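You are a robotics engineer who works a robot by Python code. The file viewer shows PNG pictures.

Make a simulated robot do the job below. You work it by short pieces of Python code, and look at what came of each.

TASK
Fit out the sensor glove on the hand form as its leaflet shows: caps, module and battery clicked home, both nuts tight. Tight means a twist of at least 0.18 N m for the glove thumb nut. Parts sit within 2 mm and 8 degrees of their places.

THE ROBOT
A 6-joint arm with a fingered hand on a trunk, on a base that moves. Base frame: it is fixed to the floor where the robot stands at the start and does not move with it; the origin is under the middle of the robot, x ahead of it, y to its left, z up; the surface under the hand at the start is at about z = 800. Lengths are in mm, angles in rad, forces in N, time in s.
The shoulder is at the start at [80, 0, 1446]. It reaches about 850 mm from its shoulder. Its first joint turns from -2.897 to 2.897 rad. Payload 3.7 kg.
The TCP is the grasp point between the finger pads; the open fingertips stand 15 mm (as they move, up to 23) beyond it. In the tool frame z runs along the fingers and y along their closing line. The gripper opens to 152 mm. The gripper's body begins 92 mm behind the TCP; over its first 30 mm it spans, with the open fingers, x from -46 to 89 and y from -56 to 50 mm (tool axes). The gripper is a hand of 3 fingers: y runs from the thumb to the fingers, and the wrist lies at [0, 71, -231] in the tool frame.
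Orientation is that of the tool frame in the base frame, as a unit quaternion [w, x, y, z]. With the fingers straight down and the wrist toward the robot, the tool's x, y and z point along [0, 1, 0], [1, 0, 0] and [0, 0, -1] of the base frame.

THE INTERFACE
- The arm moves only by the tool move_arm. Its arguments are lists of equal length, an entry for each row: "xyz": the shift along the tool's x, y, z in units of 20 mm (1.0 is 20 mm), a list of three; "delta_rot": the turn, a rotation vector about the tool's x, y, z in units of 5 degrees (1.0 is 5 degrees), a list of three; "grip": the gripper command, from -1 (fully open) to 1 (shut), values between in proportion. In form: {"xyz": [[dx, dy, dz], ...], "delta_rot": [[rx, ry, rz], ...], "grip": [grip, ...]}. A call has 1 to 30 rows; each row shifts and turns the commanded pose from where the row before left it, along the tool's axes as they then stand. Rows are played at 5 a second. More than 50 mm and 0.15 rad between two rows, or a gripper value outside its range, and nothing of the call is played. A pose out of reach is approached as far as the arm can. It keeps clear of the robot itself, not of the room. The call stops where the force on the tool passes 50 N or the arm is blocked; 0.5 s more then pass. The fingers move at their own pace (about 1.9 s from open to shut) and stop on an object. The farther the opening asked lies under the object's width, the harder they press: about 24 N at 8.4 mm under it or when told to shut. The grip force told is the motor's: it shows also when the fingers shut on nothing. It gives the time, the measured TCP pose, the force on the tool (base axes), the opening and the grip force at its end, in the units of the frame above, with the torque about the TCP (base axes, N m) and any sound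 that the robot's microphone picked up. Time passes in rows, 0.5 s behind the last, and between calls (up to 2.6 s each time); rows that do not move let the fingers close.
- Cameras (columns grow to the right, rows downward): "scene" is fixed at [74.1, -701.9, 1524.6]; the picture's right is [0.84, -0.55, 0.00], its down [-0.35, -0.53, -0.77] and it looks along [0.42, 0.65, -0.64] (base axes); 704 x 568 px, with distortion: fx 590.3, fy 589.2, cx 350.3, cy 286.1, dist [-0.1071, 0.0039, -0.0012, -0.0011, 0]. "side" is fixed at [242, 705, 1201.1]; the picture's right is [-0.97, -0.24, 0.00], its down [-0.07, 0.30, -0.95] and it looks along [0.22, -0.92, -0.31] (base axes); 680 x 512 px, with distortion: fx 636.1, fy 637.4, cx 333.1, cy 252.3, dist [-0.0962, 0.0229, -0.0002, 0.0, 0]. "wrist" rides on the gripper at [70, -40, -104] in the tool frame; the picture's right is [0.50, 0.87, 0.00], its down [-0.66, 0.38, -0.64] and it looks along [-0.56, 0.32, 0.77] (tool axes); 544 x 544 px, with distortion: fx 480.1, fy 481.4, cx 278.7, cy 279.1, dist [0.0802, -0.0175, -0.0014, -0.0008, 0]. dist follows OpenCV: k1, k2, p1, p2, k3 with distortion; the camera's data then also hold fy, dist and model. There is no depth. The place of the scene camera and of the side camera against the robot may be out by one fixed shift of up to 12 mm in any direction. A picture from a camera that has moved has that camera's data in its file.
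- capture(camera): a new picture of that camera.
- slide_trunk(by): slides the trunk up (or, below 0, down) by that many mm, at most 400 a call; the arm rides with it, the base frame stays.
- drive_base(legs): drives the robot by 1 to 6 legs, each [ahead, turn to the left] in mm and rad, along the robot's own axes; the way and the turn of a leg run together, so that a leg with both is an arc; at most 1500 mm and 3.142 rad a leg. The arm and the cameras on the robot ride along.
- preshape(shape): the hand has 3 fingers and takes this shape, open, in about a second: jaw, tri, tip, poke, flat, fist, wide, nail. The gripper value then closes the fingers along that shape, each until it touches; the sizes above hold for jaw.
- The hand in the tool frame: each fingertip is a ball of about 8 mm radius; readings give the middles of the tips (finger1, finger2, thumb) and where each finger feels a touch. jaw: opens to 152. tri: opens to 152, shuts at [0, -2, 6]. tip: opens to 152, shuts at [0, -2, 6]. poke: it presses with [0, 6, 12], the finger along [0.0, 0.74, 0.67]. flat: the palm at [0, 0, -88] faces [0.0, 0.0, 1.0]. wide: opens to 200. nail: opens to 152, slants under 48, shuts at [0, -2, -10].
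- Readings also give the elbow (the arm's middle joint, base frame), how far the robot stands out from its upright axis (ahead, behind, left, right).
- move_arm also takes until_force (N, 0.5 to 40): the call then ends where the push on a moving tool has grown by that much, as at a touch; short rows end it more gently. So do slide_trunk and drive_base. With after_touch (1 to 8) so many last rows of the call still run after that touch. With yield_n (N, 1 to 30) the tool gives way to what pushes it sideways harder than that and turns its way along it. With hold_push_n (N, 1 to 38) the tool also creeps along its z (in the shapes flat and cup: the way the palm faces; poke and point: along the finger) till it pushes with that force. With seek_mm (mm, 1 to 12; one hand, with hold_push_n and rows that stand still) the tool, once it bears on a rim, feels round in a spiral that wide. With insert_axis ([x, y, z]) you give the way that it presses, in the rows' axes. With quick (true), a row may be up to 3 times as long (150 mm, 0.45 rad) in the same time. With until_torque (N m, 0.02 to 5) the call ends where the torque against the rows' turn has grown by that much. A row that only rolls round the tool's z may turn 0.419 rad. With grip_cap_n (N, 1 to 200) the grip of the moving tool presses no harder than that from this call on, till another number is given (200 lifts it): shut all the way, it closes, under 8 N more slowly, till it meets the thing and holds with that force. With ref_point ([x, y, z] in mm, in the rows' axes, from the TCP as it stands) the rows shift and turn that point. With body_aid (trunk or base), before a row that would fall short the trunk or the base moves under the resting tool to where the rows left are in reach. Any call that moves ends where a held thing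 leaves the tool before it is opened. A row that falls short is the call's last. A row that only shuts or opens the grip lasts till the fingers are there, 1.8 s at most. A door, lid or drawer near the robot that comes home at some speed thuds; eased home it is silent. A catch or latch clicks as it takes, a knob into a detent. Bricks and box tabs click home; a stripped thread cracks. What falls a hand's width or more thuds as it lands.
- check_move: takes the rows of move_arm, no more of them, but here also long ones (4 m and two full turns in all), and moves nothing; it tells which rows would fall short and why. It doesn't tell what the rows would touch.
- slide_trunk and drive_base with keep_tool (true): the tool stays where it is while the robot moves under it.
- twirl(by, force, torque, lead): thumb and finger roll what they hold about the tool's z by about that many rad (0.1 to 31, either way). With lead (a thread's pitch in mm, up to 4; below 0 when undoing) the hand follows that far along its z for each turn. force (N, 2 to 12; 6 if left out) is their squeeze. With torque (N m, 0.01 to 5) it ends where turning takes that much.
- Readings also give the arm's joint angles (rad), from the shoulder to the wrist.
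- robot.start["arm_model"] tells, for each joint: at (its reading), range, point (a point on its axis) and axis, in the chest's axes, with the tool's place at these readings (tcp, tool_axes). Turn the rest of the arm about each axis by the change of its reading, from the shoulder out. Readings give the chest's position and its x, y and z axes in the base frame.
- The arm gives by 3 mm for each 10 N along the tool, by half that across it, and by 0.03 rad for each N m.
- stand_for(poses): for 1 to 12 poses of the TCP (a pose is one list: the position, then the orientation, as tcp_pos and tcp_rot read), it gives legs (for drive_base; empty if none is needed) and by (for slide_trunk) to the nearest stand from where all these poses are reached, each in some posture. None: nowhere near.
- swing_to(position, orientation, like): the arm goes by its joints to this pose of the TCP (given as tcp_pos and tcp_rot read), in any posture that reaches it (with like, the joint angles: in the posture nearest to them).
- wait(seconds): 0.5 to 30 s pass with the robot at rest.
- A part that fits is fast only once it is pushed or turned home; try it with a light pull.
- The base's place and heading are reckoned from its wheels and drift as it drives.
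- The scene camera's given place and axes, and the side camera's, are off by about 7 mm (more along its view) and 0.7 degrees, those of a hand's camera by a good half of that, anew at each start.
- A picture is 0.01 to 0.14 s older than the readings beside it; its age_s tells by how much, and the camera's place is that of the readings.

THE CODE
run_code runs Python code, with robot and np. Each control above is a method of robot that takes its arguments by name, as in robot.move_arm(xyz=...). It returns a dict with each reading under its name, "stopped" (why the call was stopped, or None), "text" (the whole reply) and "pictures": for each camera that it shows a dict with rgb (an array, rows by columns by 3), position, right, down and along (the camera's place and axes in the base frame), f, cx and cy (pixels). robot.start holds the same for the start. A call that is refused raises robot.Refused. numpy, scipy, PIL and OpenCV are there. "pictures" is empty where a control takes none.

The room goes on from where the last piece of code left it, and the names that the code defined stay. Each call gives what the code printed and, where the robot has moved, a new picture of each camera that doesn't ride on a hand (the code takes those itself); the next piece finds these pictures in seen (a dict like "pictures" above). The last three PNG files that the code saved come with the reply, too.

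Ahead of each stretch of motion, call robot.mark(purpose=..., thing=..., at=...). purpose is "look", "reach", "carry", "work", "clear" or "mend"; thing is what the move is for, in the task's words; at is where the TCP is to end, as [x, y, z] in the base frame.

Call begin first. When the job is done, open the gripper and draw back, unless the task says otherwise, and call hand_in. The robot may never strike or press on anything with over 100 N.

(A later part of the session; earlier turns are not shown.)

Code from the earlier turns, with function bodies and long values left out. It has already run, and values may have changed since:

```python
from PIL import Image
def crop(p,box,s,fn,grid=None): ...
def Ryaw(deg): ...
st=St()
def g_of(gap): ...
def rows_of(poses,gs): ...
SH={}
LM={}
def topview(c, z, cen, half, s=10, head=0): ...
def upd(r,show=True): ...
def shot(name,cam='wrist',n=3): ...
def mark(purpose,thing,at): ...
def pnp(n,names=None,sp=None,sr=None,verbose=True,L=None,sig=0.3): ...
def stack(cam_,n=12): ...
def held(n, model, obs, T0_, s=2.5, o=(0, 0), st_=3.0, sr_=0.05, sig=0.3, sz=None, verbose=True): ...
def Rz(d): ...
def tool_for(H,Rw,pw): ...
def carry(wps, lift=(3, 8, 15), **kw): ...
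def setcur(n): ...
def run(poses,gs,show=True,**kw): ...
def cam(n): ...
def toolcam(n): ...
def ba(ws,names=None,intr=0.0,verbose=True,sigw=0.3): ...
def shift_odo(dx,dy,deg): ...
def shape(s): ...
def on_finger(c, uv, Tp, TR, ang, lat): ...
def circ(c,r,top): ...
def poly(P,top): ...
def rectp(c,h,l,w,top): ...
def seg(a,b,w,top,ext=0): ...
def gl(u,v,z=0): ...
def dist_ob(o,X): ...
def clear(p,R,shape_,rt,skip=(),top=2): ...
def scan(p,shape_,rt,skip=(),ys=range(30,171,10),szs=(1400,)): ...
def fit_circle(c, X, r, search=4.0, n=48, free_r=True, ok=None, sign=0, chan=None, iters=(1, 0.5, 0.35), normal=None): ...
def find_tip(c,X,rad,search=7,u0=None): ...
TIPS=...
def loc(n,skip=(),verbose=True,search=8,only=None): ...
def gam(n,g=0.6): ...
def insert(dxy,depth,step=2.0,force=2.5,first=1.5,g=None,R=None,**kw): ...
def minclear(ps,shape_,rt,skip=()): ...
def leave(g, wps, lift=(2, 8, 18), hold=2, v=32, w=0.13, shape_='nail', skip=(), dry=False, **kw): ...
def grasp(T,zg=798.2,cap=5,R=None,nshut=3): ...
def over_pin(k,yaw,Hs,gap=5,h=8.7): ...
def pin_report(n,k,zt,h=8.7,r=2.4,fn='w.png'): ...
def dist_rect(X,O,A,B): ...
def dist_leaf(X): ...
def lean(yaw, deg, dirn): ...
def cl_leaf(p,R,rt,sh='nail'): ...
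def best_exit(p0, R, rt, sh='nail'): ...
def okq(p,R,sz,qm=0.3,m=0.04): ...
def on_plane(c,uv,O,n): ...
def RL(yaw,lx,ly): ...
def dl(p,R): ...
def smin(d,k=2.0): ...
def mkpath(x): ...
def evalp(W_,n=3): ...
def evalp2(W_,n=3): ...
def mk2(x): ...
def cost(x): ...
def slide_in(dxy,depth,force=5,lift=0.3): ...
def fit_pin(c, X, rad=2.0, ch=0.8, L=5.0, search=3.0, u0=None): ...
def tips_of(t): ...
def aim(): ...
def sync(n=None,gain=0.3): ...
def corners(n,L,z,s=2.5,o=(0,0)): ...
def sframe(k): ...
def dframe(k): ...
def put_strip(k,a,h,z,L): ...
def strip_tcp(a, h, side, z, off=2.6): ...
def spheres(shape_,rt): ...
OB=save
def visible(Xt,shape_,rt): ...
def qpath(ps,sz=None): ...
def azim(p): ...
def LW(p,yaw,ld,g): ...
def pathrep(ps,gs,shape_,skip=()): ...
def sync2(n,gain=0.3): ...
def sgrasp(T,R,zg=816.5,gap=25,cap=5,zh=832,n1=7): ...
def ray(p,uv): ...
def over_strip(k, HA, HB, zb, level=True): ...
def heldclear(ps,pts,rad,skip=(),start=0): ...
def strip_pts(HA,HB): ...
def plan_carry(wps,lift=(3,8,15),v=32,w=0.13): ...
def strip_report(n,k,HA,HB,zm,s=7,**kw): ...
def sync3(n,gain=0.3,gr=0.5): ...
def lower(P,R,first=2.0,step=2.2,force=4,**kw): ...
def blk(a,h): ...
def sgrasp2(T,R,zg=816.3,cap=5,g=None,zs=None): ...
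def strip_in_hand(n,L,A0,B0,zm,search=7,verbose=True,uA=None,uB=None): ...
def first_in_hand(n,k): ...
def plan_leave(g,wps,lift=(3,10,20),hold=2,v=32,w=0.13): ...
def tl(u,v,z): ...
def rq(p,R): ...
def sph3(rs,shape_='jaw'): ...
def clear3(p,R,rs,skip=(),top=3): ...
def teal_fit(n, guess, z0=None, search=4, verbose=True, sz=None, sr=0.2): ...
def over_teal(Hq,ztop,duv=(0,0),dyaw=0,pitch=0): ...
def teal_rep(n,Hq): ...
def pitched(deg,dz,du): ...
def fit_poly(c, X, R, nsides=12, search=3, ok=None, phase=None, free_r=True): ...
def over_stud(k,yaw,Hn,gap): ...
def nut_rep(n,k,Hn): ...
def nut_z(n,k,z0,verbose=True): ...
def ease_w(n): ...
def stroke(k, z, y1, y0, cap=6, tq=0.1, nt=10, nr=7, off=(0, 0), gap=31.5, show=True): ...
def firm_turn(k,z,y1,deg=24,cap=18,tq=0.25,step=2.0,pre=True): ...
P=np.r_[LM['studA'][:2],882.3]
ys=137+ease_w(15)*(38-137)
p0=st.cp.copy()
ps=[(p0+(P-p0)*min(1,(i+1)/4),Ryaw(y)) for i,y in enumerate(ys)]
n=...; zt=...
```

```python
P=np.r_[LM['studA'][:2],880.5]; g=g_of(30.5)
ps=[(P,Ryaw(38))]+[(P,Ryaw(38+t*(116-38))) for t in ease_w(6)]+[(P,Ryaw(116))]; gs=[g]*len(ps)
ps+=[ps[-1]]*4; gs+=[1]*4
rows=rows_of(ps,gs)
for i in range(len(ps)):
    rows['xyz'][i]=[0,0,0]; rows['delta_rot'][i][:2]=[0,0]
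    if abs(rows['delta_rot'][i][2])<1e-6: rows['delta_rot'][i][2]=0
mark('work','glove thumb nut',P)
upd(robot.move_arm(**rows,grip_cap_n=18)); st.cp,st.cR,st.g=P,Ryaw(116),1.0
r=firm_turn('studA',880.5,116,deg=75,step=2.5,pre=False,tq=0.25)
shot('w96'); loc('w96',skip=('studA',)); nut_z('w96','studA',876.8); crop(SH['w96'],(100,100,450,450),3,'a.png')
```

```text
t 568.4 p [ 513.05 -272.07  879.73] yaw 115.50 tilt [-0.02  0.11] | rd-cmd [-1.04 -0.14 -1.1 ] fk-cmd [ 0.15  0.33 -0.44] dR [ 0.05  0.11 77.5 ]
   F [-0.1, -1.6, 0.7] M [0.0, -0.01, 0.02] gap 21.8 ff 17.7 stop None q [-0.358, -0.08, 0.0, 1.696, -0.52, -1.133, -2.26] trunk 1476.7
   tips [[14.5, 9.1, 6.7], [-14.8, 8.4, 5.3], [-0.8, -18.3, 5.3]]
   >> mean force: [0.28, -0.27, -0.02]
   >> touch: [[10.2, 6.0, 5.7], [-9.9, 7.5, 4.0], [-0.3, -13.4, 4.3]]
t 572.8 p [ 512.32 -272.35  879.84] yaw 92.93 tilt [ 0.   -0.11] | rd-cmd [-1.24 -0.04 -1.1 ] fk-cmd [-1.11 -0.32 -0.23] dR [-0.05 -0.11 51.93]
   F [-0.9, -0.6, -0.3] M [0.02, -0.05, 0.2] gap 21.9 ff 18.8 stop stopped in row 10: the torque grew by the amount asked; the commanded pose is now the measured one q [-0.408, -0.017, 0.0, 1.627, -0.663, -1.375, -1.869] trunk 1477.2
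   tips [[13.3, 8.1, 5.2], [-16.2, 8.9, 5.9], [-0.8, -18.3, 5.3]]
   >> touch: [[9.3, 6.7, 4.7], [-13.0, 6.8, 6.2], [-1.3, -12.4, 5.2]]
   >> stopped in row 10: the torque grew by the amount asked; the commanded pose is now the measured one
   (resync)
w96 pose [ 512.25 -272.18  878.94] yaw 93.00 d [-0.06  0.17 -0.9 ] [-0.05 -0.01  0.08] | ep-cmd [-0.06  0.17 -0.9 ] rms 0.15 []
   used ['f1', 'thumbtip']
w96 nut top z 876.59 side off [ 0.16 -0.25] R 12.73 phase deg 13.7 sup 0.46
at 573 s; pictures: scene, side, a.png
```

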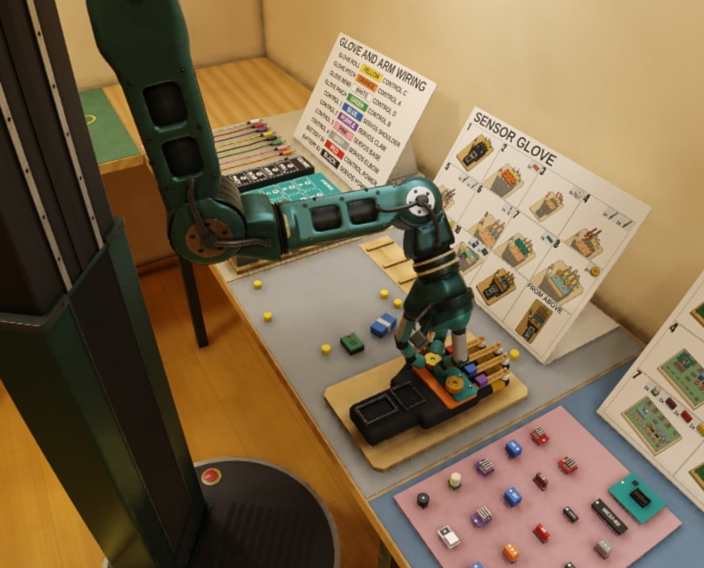

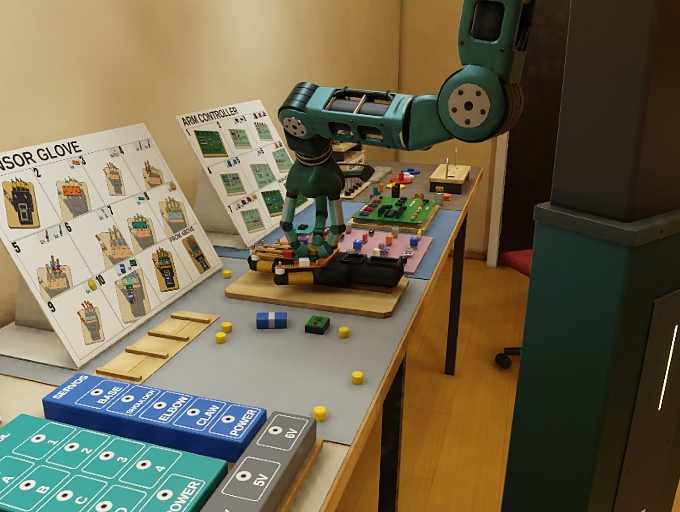

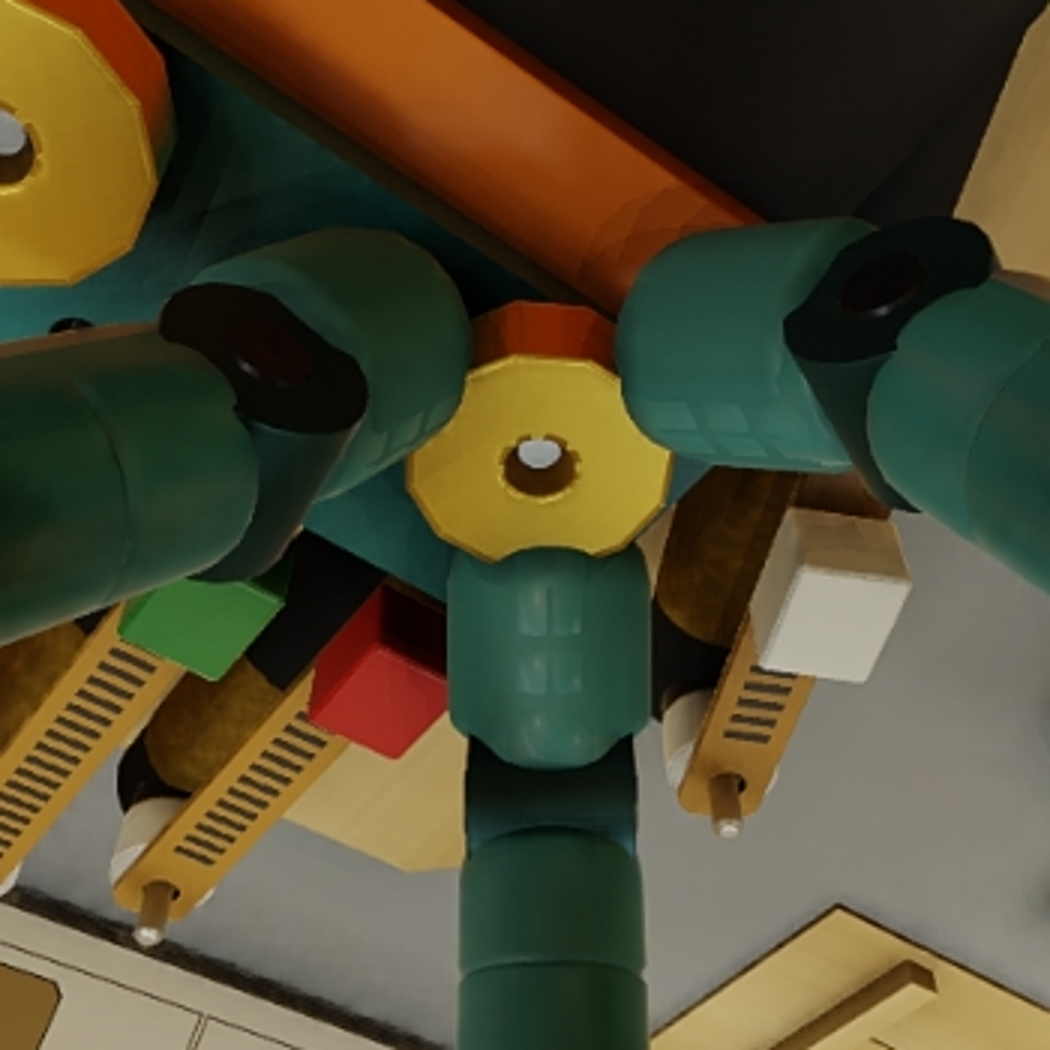

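```python
mark('work','glove thumb nut',st.cp)
rows=dict(xyz=[[0,0,0]]*6,delta_rot=[[0,0,0.3]]*6,grip=[1]*6)
r=robot.move_arm(**rows,until_torque=0.08); upd(r); st.cp=st.p.copy(); st.cR=st.R.copy()
shot('w97'); loc('w97',skip=('studA',)); nut_z('w97','studA',876.8)
print(fit_poly(cam('w97'),np.r_[LM['studB'][:2],876.6],12.8), np.degrees(fit_poly(cam('w93'),np.r_[LM['studB'][:2],876.6],12.8)[2])%30)
```

```text
t 575.6 p [ 511.76 -271.78  879.03] yaw 83.99 tilt [ 0.11 -0.01] | rd-cmd [-0.26  0.35 -0.34] fk-cmd [-0.85  0.78 -1.28] dR [ 0.12  0.12 -8.94]
   F [0.5, 0.9, -0.5] M [-0.01, 0.03, 0.19] gap 21.4 ff 18.3 stop None q [-0.417, 0.012, 0.0, 1.595, -0.684, -1.477, -1.738] trunk 1475.6
   tips [[11.9, 6.7, 4.2], [-14.2, 8.2, 5.1], [0.6, -14.7, 3.6]]
   >> touch: [[9.4, 5.7, 4.1], [-12.3, 7.1, 5.6], [0.4, -11.9, 4.0]]
w97 pose [ 511.94 -272.13  879.08] yaw 84.10 d [ 0.18 -0.35  0.06] [-0.11 -0.12  0.12] | ep-cmd [ 0.18 -0.35  0.06] rms 0.23 []
   used ['f1', 'f2', 'thumbtip']
w97 nut top z 876.58 side off [ 0.11 -0.24] R 12.78 phase deg 8.5 sup 0.33
(array([ 510.32, -325.97,  876.6 ]), np.float64(12.970925508832092), np.float64(0.3418065473355186), np.float64(0.7708333333333334)) 16.271298195989026
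at 576 s; pictures: scene, side
```

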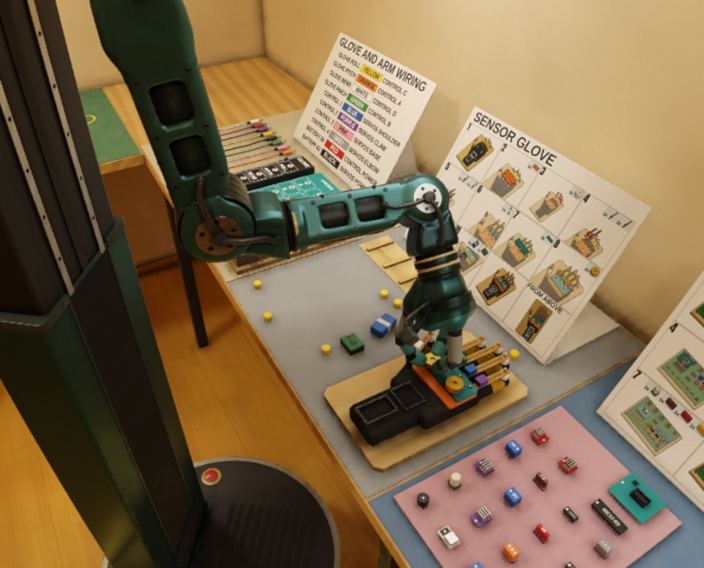

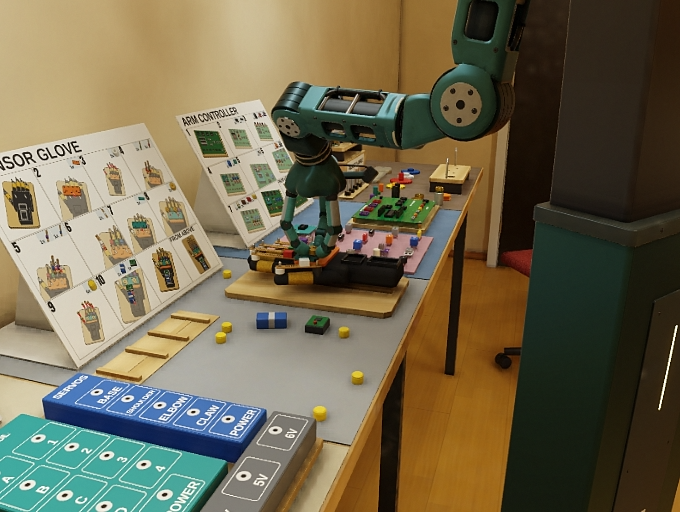

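```python
mark('work','glove thumb nut',st.cp)
rows=dict(xyz=[[0,0,0]]*16,delta_rot=[[0,0,0.45]]*16,grip=[1]*16)
r=robot.move_arm(**rows,until_torque=0.1,grip_cap_n=22); upd(r); st.cp=st.p.copy(); st.cR=st.R.copy()
shot('w98'); loc('w98',skip=('studA',)); nut_z('w98','studA',876.8)
for n in ('w93','w94','w96','w97','w98'):
    f=fit_poly(cam(n),np.r_[LM['studB'][:2],876.6],12.9,search=4); print(n,f[0]-LM['studB'],f[1].round(2),(np.degrees(f[2])%30).round(1),f[3].round(2))
crop(SH['w98'],(0,0,544,544),2,'a.png')
```

```text
t 577.5 p [ 514.97 -269.91  879.23] yaw 72.46 tilt [-0.13 -0.09] | rd-cmd [ 3.43  2.94 -0.13] fk-cmd [2.99 0.81 0.54] dR [ -0.23  -0.09 -11.52]
   F [0.0, 3.6, -0.2] M [0.01, 0.06, 0.2] gap 21.4 ff 22.8 stop stopped in row 7: the torque grew by the amount asked; the commanded pose is now the measured one q [-0.429, 0.063, 0.0, 1.534, -0.7, -1.606, -1.566] trunk 1476.5
   tips [[11.9, 6.7, 4.2], [-12.3, 7.0, 3.8], [0.4, -17.2, 5.3]]
   >> touch: [[9.7, 5.0, 4.1], [-9.8, 5.3, 3.9], [-0.4, -13.6, 5.2]]
   >> stopped in row 7: the torque grew by the amount asked; the commanded pose is now the measured one
w98 pose [ 514.47 -270.6   879.54] yaw 72.49 d [-0.5  -0.7   0.31] [-0.08 -0.06  0.03] | ep-cmd [-0.5  -0.7   0.31] rms 0.09 []
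   used ['f1', 'f2', 'f3', 'thumbtip']
w98 nut top z 876.41 side off [ 0.04 -0.2 ] R 12.87 phase deg 13.9 sup 0.31
w93 [-0.12 -0.05  2.86] 12.49 16.4 0.52
w94 [ 0.06 -0.28  2.86] 12.52 16.6 0.58
w96 [0.18 0.09 2.86] 12.95 19.2 0.81
w97 [0.18 0.05 2.86] 12.97 19.6 0.81
w98 [ 0.17 -0.21  2.86] 13.0 18.2 0.48
at 577 s; pictures: scene, side, a.png
```

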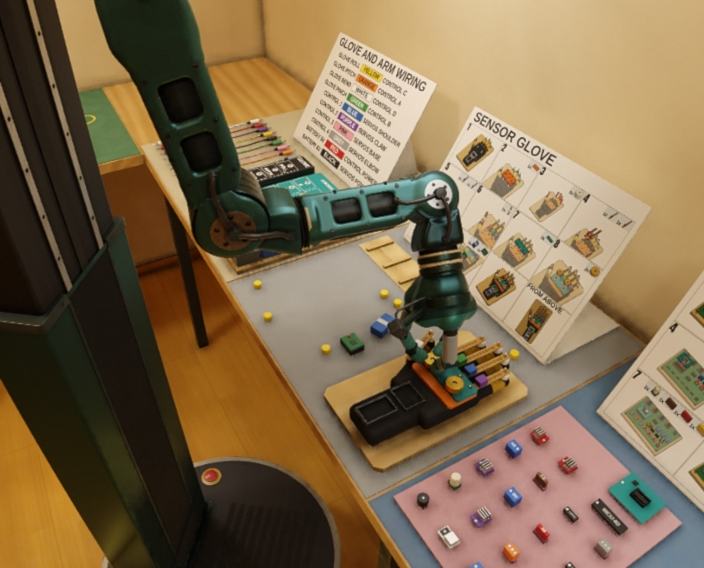

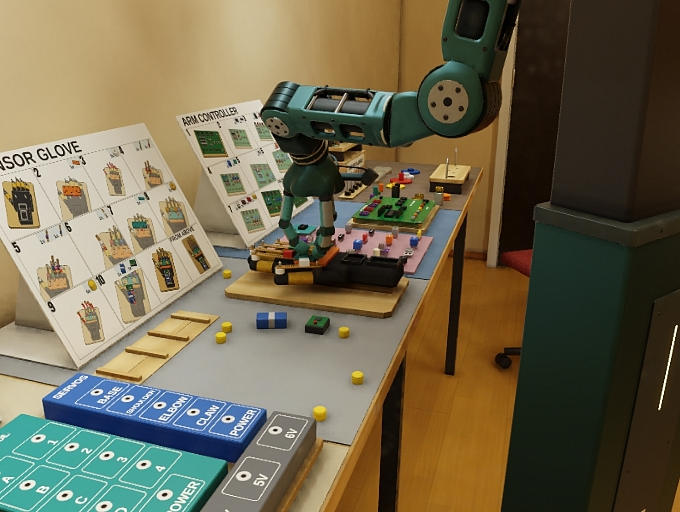

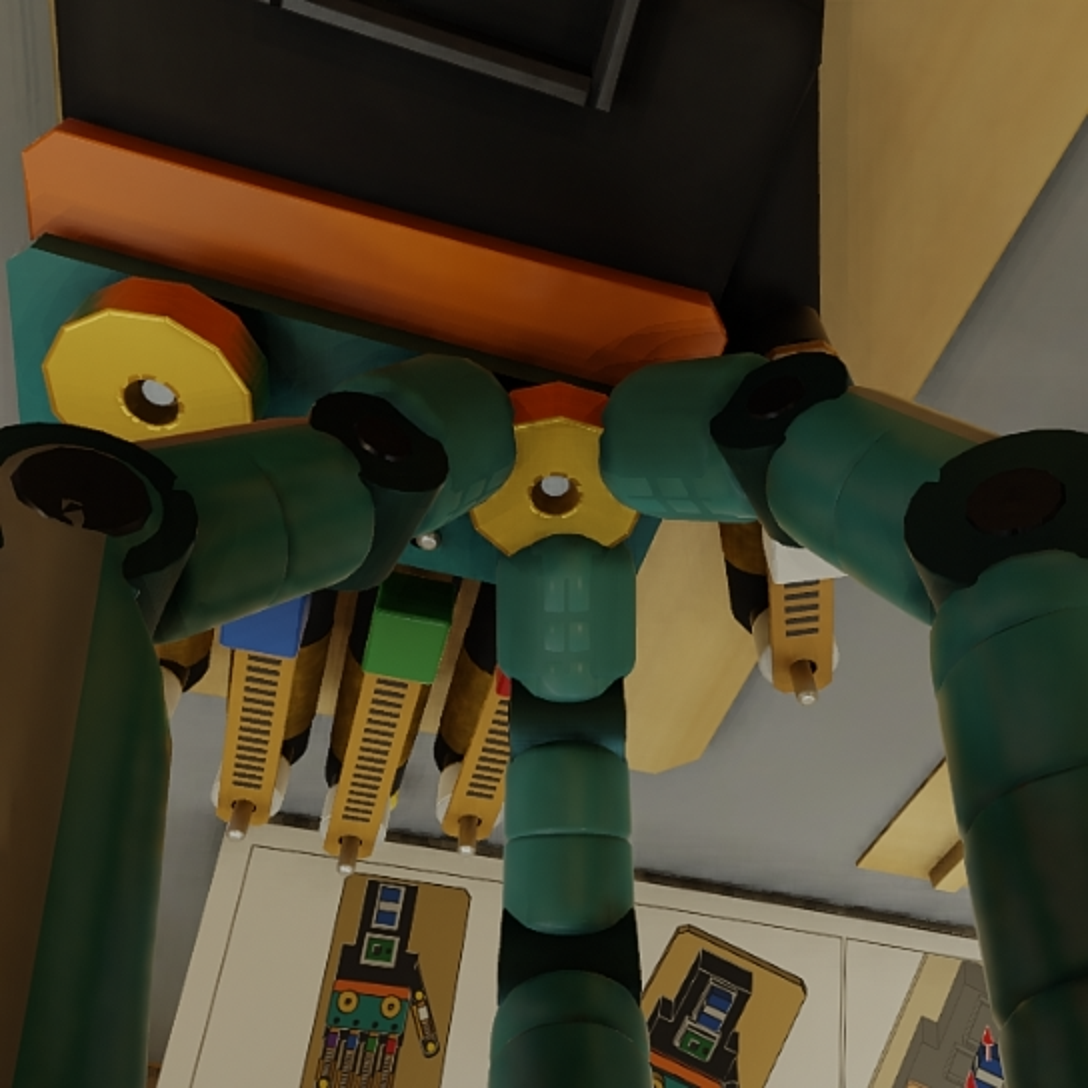

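```python
OB['nutA']=('c',LM['studA'][:2].copy(),13,876.6); TIPS.pop('studA',None)
for k in ('red','green','blue','purple','white'):
    a_r,h_r,L_r=dframe(k); put_strip(k,a_r,h_r,858.3,L_r)
print(OB['s_red'],OB['spf1'],OB['cap1'])
PINS=['f1','f2','f3','f4','thumbtip','thumbbase']
def capscan(k,have,ys=range(30,150,6)):
    for j in have: OB['c_'+j]=('c',LM[j][:2].copy(),7.5,868.6)
    p=np.r_[LM[k][:2],874.6]; out=[]
    for y in ys:
        c1=clear(p,Ryaw(y),'jaw',14.5,skip=('pin_'+k,),top=1)[0]; c2=clear(p,Ryaw(y),'jaw',18.0,skip=('pin_'+k,),top=1)[0]
        out.append('%d%s:%.1f%s/%.1f%s'%(y,'' if okq(p,Ryaw(y),1477) else '!',c1[0],c1[1],c2[0],c2[1]))
    for j in have: OB.pop('c_'+j)
    print(k,have,'\n  ','  '.join(out))
capscan('f2',[]); capscan('f3',['f2']); capscan('f1',['f2']); capscan('f4',['f3']); capscan('thumbtip',[]); capscan('thumbbase',[]); capscan('f3',[]); capscan('f2',['f3'])
for k in ('cap1','cap2','cap3','cap4','cap5','cap6'):
    p=np.r_[LM[k][:2],816]
    print(k,'  '.join('%d%s:%.0f'%(y,'' if okq(p,Ryaw(y),1477) and okq(p+[0,0,25],Ryaw(y),1477) else '!',clear(p,Ryaw(y),'jaw',19.5,skip=(k,),top=1)[0][0]) for y in range(40,171,10)))
```

```text
('p', array([[ 530.06, -270.24],
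       [ 623.38, -275.37],
       [ 623.98, -264.39],
       [ 530.66, -259.26]]), 0, 858.3) ('c', array([ 617.69, -269.55]), 7.5, 855.8) ('c', array([590.03, -47.46]), 7.5, 811)
f2 [] 
   30!:0.8s_green/1.5s_green  36:1.3s_green/0.6pin_f1  42:1.2pin_f1/-1.0pin_f1  48:0.2pin_f1/-2.2pin_f1  54:-0.4pin_f3/-2.8pin_f1  60:-1.3pin_f3/-4.1pin_f3  66:-1.8pin_f3/-5.0pin_f3  72:-1.9pin_f3/-5.1pin_f3  78:-1.5pin_f3/-4.4pin_f3  84:-0.7pin_f3/-3.1pin_f3  90:0.4pin_f3/-1.5pin_f3  96:0.3s_green/0.4pin_f3  102:0.3s_green/0.3s_green  108:0.3s_green/0.3s_green  114:0.3s_green/0.3s_green  120:0.3s_green/0.3s_green  126:0.3s_green/0.3s_green  132:0.3s_green/0.3s_green  138:0.3s_green/0.4s_green  144:0.5s_green/0.9s_green
f3 ['f2'] 
   30!:-5.9c_f2/-7.9c_f2  36:-4.6c_f2/-6.0c_f2  42:-3.1c_f2/-4.0c_f2  48:-1.5c_f2/-2.0c_f2  54:0.1c_f2/0.0c_f2  60:1.6s_green/0.6s_green  66:2.1s_green/0.9s_green  72:1.8s_blue/1.4s_green  78:1.3s_blue/2.2s_green  84:0.8s_blue/1.1c_f2  90:-0.6c_f2/-0.9c_f2  96:-2.3c_f2/-3.0c_f2  102:-3.8c_f2/-5.0c_f2  108:-5.2c_f2/-6.9c_f2  114:-6.5c_f2/-8.8c_f2  120:-7.4c_f2/-10.0c_f2  126:-8.0c_f2/-10.0c_f2  132:-8.1c_f2/-10.0c_f2  138:-7.8c_f2/-10.0c_f2  144:-7.0c_f2/-9.6c_f2
f1 ['f2'] 
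   30:-0.5c_f2/-1.7c_f2  36:1.0c_f2/0.3c_f2  42:1.9s_red/1.3s_green  48:2.0s_green/0.8s_green  54:1.5s_green/0.5s_green  60:1.1s_green/0.4s_green  66:0.9s_green/0.3s_green  72:0.7s_green/0.3s_green  78:0.7s_green/0.3c_f2  84:-0.5c_f2/-1.7c_f2  90:-2.0c_f2/-3.7c_f2  96:-3.3c_f2/-5.5c_f2  102:-4.3c_f2/-7.1c_f2  108:-5.1c_f2/-8.3c_f2  114:-5.5c_f2/-9.0c_f2  120:-5.5c_f2/-9.0c_f2  126:-5.1c_f2/-8.3c_f2  132:-4.3c_f2/-7.1c_f2  138:-3.3c_f2/-5.5c_f2  144:-2.0c_f2/-3.7c_f2
f4 ['f3'] 
   30:0.5s_blue/0.3s_blue  36:0.6s_blue/0.3s_blue  42:0.7s_blue/0.3s_blue  48:0.8s_blue/0.3s_blue  54:1.1s_blue/0.3s_blue  60:1.4s_blue/0.5s_blue  66:1.8s_blue/0.8s_blue  72:1.9s_purple/1.2s_blue  78:0.3c_f3/-0.4c_f3  84:-1.2c_f3/-2.0c_f3  90:-2.2c_f3/-3.4c_f3  96:-2.8c_f3/-4.4c_f3  102:-2.9c_f3/-5.0c_f3  108:-3.0c_f3/-5.0c_f3  114:-2.8c_f3/-4.5c_f3  120:-2.3c_f3/-3.5c_f3  126:-1.3c_f3/-2.1c_f3  132:0.2c_f3/-0.5c_f3  138:0.3s_purple/0.3s_blue  144!:0.4s_purple/0.3s_blue
thumbtip [] 
   30!:0.3s_white/-1.6b_white  36!:0.3s_white/-1.3b_white  42:0.3s_white/-0.4b_white  48:0.4s_white/0.8s_white  54:0.7s_white/1.4s_white  60:1.2s_white/2.2s_white  66:1.8s_white/3.1s_white  72:2.4s_white/4.0s_white  78:2.9s_white/4.9s_white  84:3.1s_white/5.1s_white  90:2.5s_white/4.3s_white  96:1.9s_white/3.4s_white  102:1.4s_white/2.5s_white  108:0.9s_white/1.6s_white  114:0.5s_white/0.9s_white  120:0.3s_white/0.0b_white  126:0.3s_white/-1.1b_white  132:0.3s_white/-1.6b_white  138:0.3s_white/-1.8b_white  144:0.3s_white/-1.8b_white
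thumbbase [] 
   30!:-3.2teal/-4.2teal  36!:-4.5b_white/-3.0teal  42:-6.0b_white/-3.8b_white  48:-7.4b_white/-5.4b_white  54:-8.8b_white/-7.2b_white  60:-10.3b_white/-9.0b_white  66:-10.3b_white/-10.3b_white  72:-10.3b_white/-10.3b_white  78:-10.3b_white/-10.3b_white  84:-10.3b_white/-10.3b_white  90:-10.3b_white/-10.3b_white  96:-10.3b_white/-10.4nutA  102:-10.3b_white/-11.0nutA  108:-10.3nutA/-11.0nutA  114:-10.5nutA/-11.0nutA  120:-9.9nutA/-11.0nutA  126:-8.8nutA/-11.0nutA  132:-7.1nutA/-9.2nutA  138:-5.1nutA/-6.7nutA  144:-4.2teal/-5.0teal
f3 [] 
   30!:0.1pin_f2/-1.8pin_f2  36:0.7s_green/0.0pin_f2  42:0.8s_green/0.0pin_f4  48:1.0s_green/0.0pin_f4  54:1.2s_green/0.4s_green  60:1.6s_green/0.6s_green  66:2.1s_green/0.9s_green  72:1.8s_blue/1.4s_green  78:1.3s_blue/2.2s_green  84:0.8s_blue/1.5s_blue  90:0.4s_blue/0.8s_blue  96:0.3s_blue/0.4s_blue  102:0.3s_blue/0.3s_blue  108:0.3s_blue/-0.9pin_f2  114:-0.4pin_f2/-2.6pin_f2  120:-1.3pin_f2/-4.1pin_f2  126:-1.9pin_f2/-5.0pin_f2  132:-2.0pin_f2/-5.2pin_f2  138:-1.7pin_f2/-4.7pin_f2  144:-0.9pin_f2/-3.4pin_f2
f2 ['f3'] 
   30!:-0.6c_f3/-0.9c_f3  36:-2.3c_f3/-3.0c_f3  42:-3.8c_f3/-5.0c_f3  48:-5.2c_f3/-6.9c_f3  54:-6.5c_f3/-8.8c_f3  60:-7.4c_f3/-10.0c_f3  66:-8.0c_f3/-10.0c_f3  72:-8.1c_f3/-10.0c_f3  78:-7.8c_f3/-10.0c_f3  84:-7.0c_f3/-9.6c_f3  90:-5.9c_f3/-7.9c_f3  96:-4.6c_f3/-6.0c_f3  102:-3.1c_f3/-4.0c_f3  108:-1.5c_f3/-2.0c_f3  114:0.1c_f3/0.0c_f3  120:0.3s_green/0.3s_green  126:0.3s_green/0.3s_green  132:0.3s_green/0.3s_green  138:0.3s_green/0.4s_green  144:0.5s_green/0.9s_green
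cap1 40!:9  50:8  60:5  70:1  80:-2  90:-4  100:-4  110:-4  120:-2  130:2  140:6  150:10  160:9  170:8
cap2 40:-4  50:-4  60:-2  70:2  80:5  90:6  100:8  110:9  120:5  130:1  140:-2  150:-4  160:-4  170:-4
cap3 40!:-5  50!:-6  60:-6  70:-5  80:-2  90:2  100:7  110:10  120:5  130:2  140:-2  150:-4  160:-5  170:-6
cap4 40!:47  50!:52  60!:57  70!:63  80!:62  90!:57  100:51  110:47  120:44  130:42  140:42  150:44  160:47  170:52
cap5 40!:7  50!:8  60!:10  70!:13  80!:18  90!:16  100:10  110:6  120:7  130:7  140:6  150:6  160:7  170:8
cap6 40!:-8  50!:-9  60!:-9  70!:-8  80!:-7  90!:-4  100!:-2  110!:-9  120!:-12  130:-10  140:-5  150:-6  160!:-8  170:-9
at 577 s; pictures: none, as the robot has not moved
```

```python
print(OB['fing1'],OB['board'])
p=np.r_[LM['cap6'][:2],816]
for y in range(70,171,5):
    print(y,clear(p,Ryaw(y),'jaw',18.5,skip=('cap6',),top=4),[s for s in (1380,1400,1420,1440,1460,1477) if okq(p,Ryaw(y),s)])
for y in range(20,151,6):
    zs=[]
    for r_ in (14.5,17):
        z=874
        while clear(np.r_[LM['thumbbase'][:2],z],Ryaw(y),'jaw',r_,skip=('pin_thumbbase',),top=1)[0][0]<-1.0: z+=0.5
        zs.append((z,clear(np.r_[LM['thumbbase'][:2],z],Ryaw(y),'jaw',r_,skip=('pin_thumbbase',),top=1)[0][1]))
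    print(y,zs,okq(np.r_[LM['thumbbase'][:2],880],Ryaw(y),1477))
c=cam('w62'); ims=[topview(cam(n),810,LM['cap6'][:2],(50,60),s=5) for n in ('s14','w52')]
im=Image.new('RGB',(1200,500))
for i,x in enumerate(ims): im.paste(x,(i*600,0))
im.save('a.png')
```

```text
('p', array([[ 541.9 , -298.99],
       [ 637.68, -304.72],
       [ 638.88, -284.76],
       [ 543.09, -279.03]]), 0, 845) ('p', array([[ 368.6, -197. ],
       [ 381.5, -187. ],
       [ 642.7, -202. ],
       [ 651.7, -213.7],
       [ 641.7, -359. ],
       [ 633.3, -368. ],
       [ 368. , -353. ],
       [ 358.6, -343. ]]), 0, 812)
70 [(-7.7, 'leaflet'), (7.1, 'board'), (17.6, 'fing0'), (17.9, 'fing1')] [1380, 1400]
75 [(-6.9, 'leaflet'), (5.6, 'board'), (14.4, 's_red'), (14.5, 'fing0')] [1380, 1400]
80 [(-5.9, 'leaflet'), (4.2, 'board'), (10.8, 'spf1'), (11.0, 's_red')] [1380, 1400, 1420]
85 [(-4.7, 'leaflet'), (3.0, 'board'), (7.5, 'spf1'), (8.2, 's_red')] [1380, 1400, 1420]
90 [(-3.3, 'leaflet'), (2.0, 'board'), (4.8, 'spf1'), (5.1, 'fing1')] [1380, 1400, 1420]
95 [(-1.7, 'leaflet'), (1.1, 'board'), (1.5, 'fing1'), (3.0, 'spf1')] [1380, 1400, 1420, 1440]
100 [(-2.2, 'fing1'), (0.1, 'leaflet'), (0.5, 'board'), (1.6, 'spf2')] [1380, 1400, 1420, 1440]
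105 [(-5.6, 'fing1'), (-2.6, 'spf2'), (-1.3, 's_green'), (-0.0, 'board')] [1380, 1400, 1420, 1440]
110 [(-7.8, 'fing1'), (-6.6, 'spf2'), (-5.5, 's_green'), (-1.0, 'pin_f2')] [1380, 1400, 1420, 1440, 1460]
115 [(-9.7, 's_green'), (-9.3, 'spf2'), (-8.1, 'fing1'), (-5.0, 'pin_f2')] [1380, 1400, 1420, 1440, 1460]
120 [(-11.8, 's_green'), (-9.3, 'spf2'), (-8.1, 'pin_f2'), (-8.0, 'fing1')] [1380, 1400, 1420, 1440, 1460]
125 [(-11.8, 's_green'), (-9.3, 'spf2'), (-7.7, 'pin_f2'), (-7.7, 'fing1')] [1380, 1400, 1420, 1440, 1460]
130 [(-9.7, 's_green'), (-9.2, 'spf2'), (-7.0, 'fing1'), (-4.3, 'pin_f2')] [1380, 1400, 1420, 1440, 1460, 1477]
135 [(-6.0, 'fing1'), (-6.0, 'spf2'), (-5.7, 's_green'), (-1.1, 'leaflet')] [1380, 1400, 1420, 1440, 1460, 1477]
140 [(-4.4, 'fing1'), (-2.8, 'leaflet'), (-1.9, 'spf2'), (-1.6, 's_green')] [1380, 1400, 1420, 1440, 1460, 1477]
145 [(-4.2, 'leaflet'), (-1.5, 'fing1'), (-0.2, 's_blue'), (-0.2, 'spf3')] [1380, 1400, 1420, 1440, 1460, 1477]
150 [(-5.5, 'leaflet'), (1.0, 'spf3'), (1.9, 's_blue'), (2.0, 'fing1')] [1380, 1400, 1420, 1440, 1460, 1477]
155 [(-6.6, 'leaflet'), (3.3, 'spf3'), (4.4, 's_blue'), (5.0, 'board')] []
160 [(-7.4, 'leaflet'), (6.4, 'spf3'), (6.5, 'board'), (7.1, 's_blue')] []
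165 [(-8.1, 'leaflet'), (8.0, 'board'), (10.0, 'spf3'), (10.2, 's_blue')] [1420, 1440, 1460, 1477]
170 [(-8.5, 'leaflet'), (9.7, 'board'), (13.8, 's_blue'), (13.8, 'spf3')] [1380, 1400, 1420, 1440, 1460, 1477]
20 [(882.5, 'nutA'), (883.5, 'nutA')] False
26 [(880.0, 'nutA'), (881.0, 'nutA')] False
32 [(881.5, 'b_white'), (879.5, 'b_white')] False
38 [(882.5, 'b_white'), (881.5, 'b_white')] False
44 [(883.5, 'b_white'), (882.5, 'b_white')] True
50 [(884.0, 'b_white'), (883.5, 'b_white')] True
56 [(884.0, 'b_white'), (884.0, 'b_white')] True
62 [(884.0, 'b_white'), (884.0, 'b_white')] True
68 [(884.0, 'b_white'), (884.0, 'b_white')] True
74 [(884.0, 'b_white'), (884.0, 'b_white')] True
80 [(884.0, 'b_white'), (884.0, 'b_white')] True
86 [(884.0, 'b_white'), (884.5, 'nutA')] True
92 [(884.0, 'b_white'), (888.0, 'nutA')] True
98 [(885.5, 'nutA'), (889.5, 'nutA')] True
104 [(887.0, 'nutA'), (890.0, 'nutA')] True
110 [(887.5, 'nutA'), (890.0, 'nutA')] True
116 [(887.5, 'nutA'), (890.0, 'nutA')] True
122 [(887.0, 'nutA'), (890.0, 'nutA')] True
128 [(885.0, 'nutA'), (889.0, 'nutA')] True
134 [(884.0, 'nutA'), (887.5, 'nutA')] True
140 [(882.5, 'nutA'), (883.5, 'nutA')] True
146 [(880.0, 'nutA'), (881.0, 'nutA')] True
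at 577 s; pictures: a.png
```

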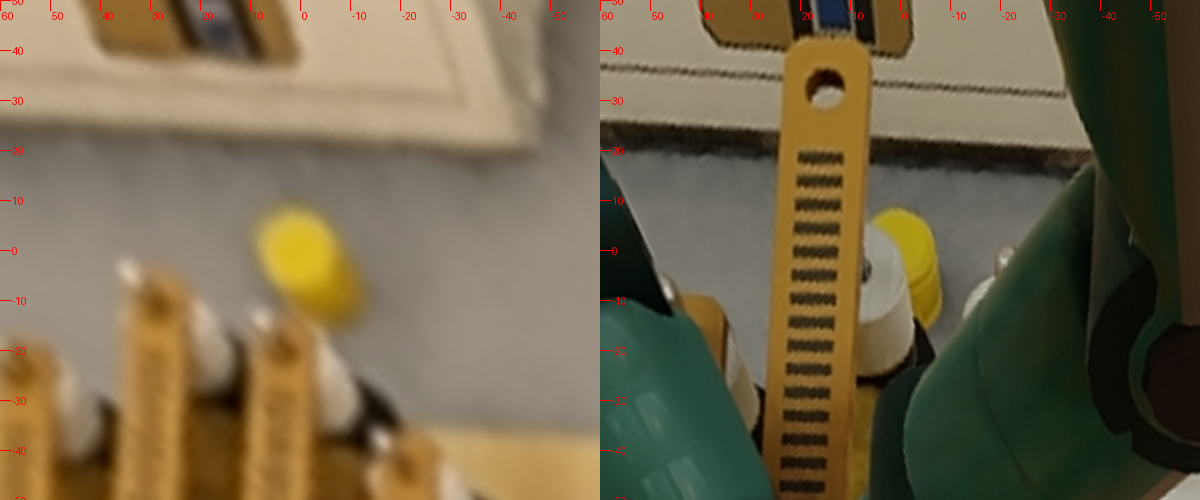

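```python
for k,o in OB.items(): print(k,[np.round(a,1).tolist() if not isinstance(a,str) else a for a in o])
s=shot('s15','scene'); d=shot('d14','side')
crop(s,(0,0,704,568),1.6,'a.png'); crop(d,(0,0,680,512),1.6,'b.png'); crop(SH['w98'],(0,0,544,544),1.6,'c.png')
print(list(SH.keys()))
```

```text
board ['p', [[368.6, -197.0], [381.5, -187.0], [642.7, -202.0], [651.7, -213.7], [641.7, -359.0], [633.3, -368.0], [368.0, -353.0], [358.6, -343.0]], 0, 812]
palm ['p', [[446.8, -345.1], [546.6, -351.4], [552.9, -251.6], [453.0, -245.3]], 0, 852]
wrist ['p', [[368.2, -321.2], [450.0, -326.3], [453.9, -264.4], [372.0, -259.3]], 0, 852]
orange ['p', [[484.9, -345.5], [538.8, -348.9], [544.7, -253.1], [490.8, -249.7]], 0, 857.5]
fing0 ['p', [[543.4, -275.0], [625.1, -280.0], [626.3, -260.1], [544.6, -255.1]], 0, 845]
pin_f1 ['c', [617.7, -269.6], 1.7, 866.2]
gp1 ['c', [536.0, -264.5], 1.7, 864.5]
fing1 ['p', [[541.9, -299.0], [637.7, -304.7], [638.9, -284.8], [543.1, -279.0]], 0, 845]
pin_f2 ['c', [630.3, -294.3], 1.7, 866.2]
gp2 ['c', [534.5, -288.5], 1.7, 864.5]
fing2 ['p', [[540.4, -322.9], [628.9, -328.5], [630.1, -308.5], [541.6, -303.0]], 0, 845]
pin_f3 ['c', [621.5, -318.0], 1.7, 866.2]
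gp3 ['c', [533.0, -312.4], 1.7, 864.5]
fing3 ['p', [[538.9, -346.9], [606.6, -351.0], [607.8, -331.0], [540.1, -326.9]], 0, 845]
pin_f4 ['c', [599.2, -340.5], 1.7, 866.2]
gp4 ['c', [531.5, -336.4], 1.7, 864.5]
thumb ['p', [[495.3, -252.0], [568.5, -222.5], [560.3, -202.1], [487.1, -231.6]], 0, 845]
post ['c', [499.6, -238.4], 6.5, 856.3]
pin_thumbtip ['c', [556.0, -215.7], 1.7, 866.2]
pin_thumbbase ['c', [499.6, -238.4], 1.7, 866.2]
studA ['c', [513.5, -272.2], 3, 873.7]
studB ['c', [510.1, -326.0], 3, 873.7]
cap1 ['c', [590.0, -47.5], 7.5, 811]
cap2 ['c', [595.5, -82.0], 7.5, 811]
cap3 ['c', [425.2, -110.2], 7.5, 811]
cap4 ['c', [380.0, 13.9], 7.5, 811]
cap5 ['c', [404.9, 104.9], 7.5, 811]
cap6 ['c', [682.3, -292.4], 7.5, 811]
batt ['p', [[520.5, -135.2], [513.3, -111.9], [554.4, -98.5], [562.0, -121.6]], 0, 816]
mod ['p', [[455.7, -106.2], [482.3, -107.0], [481.0, -140.5], [454.3, -140.5]], 0, 813]
mat ['p', [[625.0, -125.2], [639.8, 113.7], [711.8, 109.2], [696.2, -129.8]], 0, 803.0]
rail0 ['p', [[632.8, -100.8], [693.7, -104.4], [694.1, -96.4], [633.2, -92.8]], 0, 808.6]
rail1 ['p', [[636.4, -38.8], [697.3, -42.4], [697.7, -34.4], [636.8, -30.8]], 0, 808.6]
rail2 ['p', [[640.0, 21.2], [700.9, 17.6], [701.3, 25.6], [640.4, 29.2]], 0, 808.6]
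rail3 ['p', [[643.6, 80.2], [704.5, 76.6], [704.9, 84.6], [644.0, 88.2]], 0, 808.6]
boxes ['p', [[385.0, 152.0], [690.0, 140.0], [700.0, 400.0], [395.0, 400.0]], 0, 812]
bluebox ['p', [[440.0, 152.0], [685.0, 138.0], [690.0, 220.0], [445.0, 230.0]], 0, 839.5]
spf1 ['c', [617.7, -269.6], 7.5, 855.8]
spf2 ['c', [630.3, -294.3], 7.5, 855.8]
spf3 ['c', [621.5, -318.0], 7.5, 855.8]
pink ['p', [[648.0, -408.0], [330.0, -390.0], [320.0, -700.0], [632.0, -715.0]], 0, 815]
spf4 ['c', [599.2, -340.5], 7.5, 855.8]
sptt ['c', [556.0, -215.7], 7.5, 855.8]
s_red ['p', [[530.1, -270.2], [623.4, -275.4], [624.0, -264.4], [530.7, -259.3]], 0, 858.3]
b_red ['p', [[549.0, -272.3], [565.0, -273.2], [565.7, -260.2], [549.7, -259.3]], 0, 868.9]
s_green ['p', [[528.6, -294.2], [636.0, -300.1], [636.6, -289.1], [529.2, -283.3]], 0, 858.3]
b_green ['p', [[547.5, -296.3], [563.5, -297.1], [564.2, -284.2], [548.2, -283.3]], 0, 868.9]
s_blue ['p', [[527.1, -318.4], [627.6, -323.8], [628.2, -312.8], [527.7, -307.4]], 0, 858.3]
b_blue ['p', [[546.0, -320.4], [562.0, -321.3], [562.7, -308.3], [546.7, -307.4]], 0, 868.9]
s_purple ['p', [[525.5, -342.5], [605.3, -346.3], [605.8, -335.3], [526.1, -331.5]], 0, 858.3]
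b_purple ['p', [[544.5, -344.4], [560.4, -345.2], [561.1, -332.2], [545.1, -331.4]], 0, 868.9]
pk1 ['p', [[431.1, -315.8], [466.0, -318.0], [468.7, -274.7], [433.8, -272.5]], 0, 858]
pk2 ['p', [[372.0, -306.9], [424.9, -310.2], [427.0, -277.3], [374.1, -274.0]], 0, 858]
s_white ['p', [[496.0, -245.7], [563.7, -218.6], [559.6, -208.4], [491.9, -235.5]], 0, 858.3]
b_white ['p', [[514.0, -239.6], [528.9, -233.6], [524.0, -221.6], [509.2, -227.5]], 0, 868.9]
teal ['p', [[499.3, -346.4], [538.3, -348.8], [544.2, -253.0], [505.3, -250.6]], 0, 863.8]
nutB ['c', [510.1, -326.0], 13, 876.6]
nutA ['c', [513.5, -272.2], 13, 876.6]
['w0', 's0', 'd0', 'w1', 's1', 'd1', 'w2', 's2', 'd2', 'w3', 's3', 'd3', 'w4', 's4', 'd4', 'w5', 'd5', 'w6', 'd6', 'w7', 'd7', 'sA', 'dA', 'w8', 's8', 'd8', 'w9', 'd9', 'w10', 'd10', 'w11', 'd11', 's11', 'w12', 'd12', 's12', 'w13', 'd13', 'w14', 'd14', 'w15', 'w16', 'w17', 'w18', 'w19', 'w20', 'w21', 'w22', 'w23', 'w24', 'w25', 'w26', 'w27', 'w28', 's28', 'w29', 'w30', 'w31', 'w32', 'w33', 'w34', 'w35', 'w36', 'w37', 'w38', 'w39', 'w40', 'w41', 'w42', 'w43', 's10', 'w44', 'w45', 'w46', 'w47', 'w48', 'w49', 'w50', 'w51', 'w52', 'w53', 'w54', 'w55', 'w56', 'w57', 'w58', 'w59', 'w60', 'w61', 'w62', 'w63', 'w64', 'w65', 'w66', 'w67', 'w68', 'w69', 'w70', 'w71', 'w72', 'w73', 'w74', 'w75', 'w76', 'w77', 'w78', 'w79', 'w80', 's13', 'w81', 'w82', 's14', 'w83', 'w84', 'w85', 'w86', 'w87', 'w88', 'wn0', 'wn1', 'wn2', 'wn3', 'wn4', 'wn5', 'wn6', 'w89', 'w90', 'w91', 'w92', 'w93', 'w94', 'w95', 'wm0', 'wm1', 'wm2', 'wm3', 'wm4', 'wm5', 'wm6', 'wm7', 'wm8', 'wm9', 'wm10', 'wm11', 'wm12', 'wm13', 'wm14', 'wm15', 'wm16', 'w96', 'w97', 'w98', 's15']
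at 577 s; pictures: a.png, b.png, c.png
```

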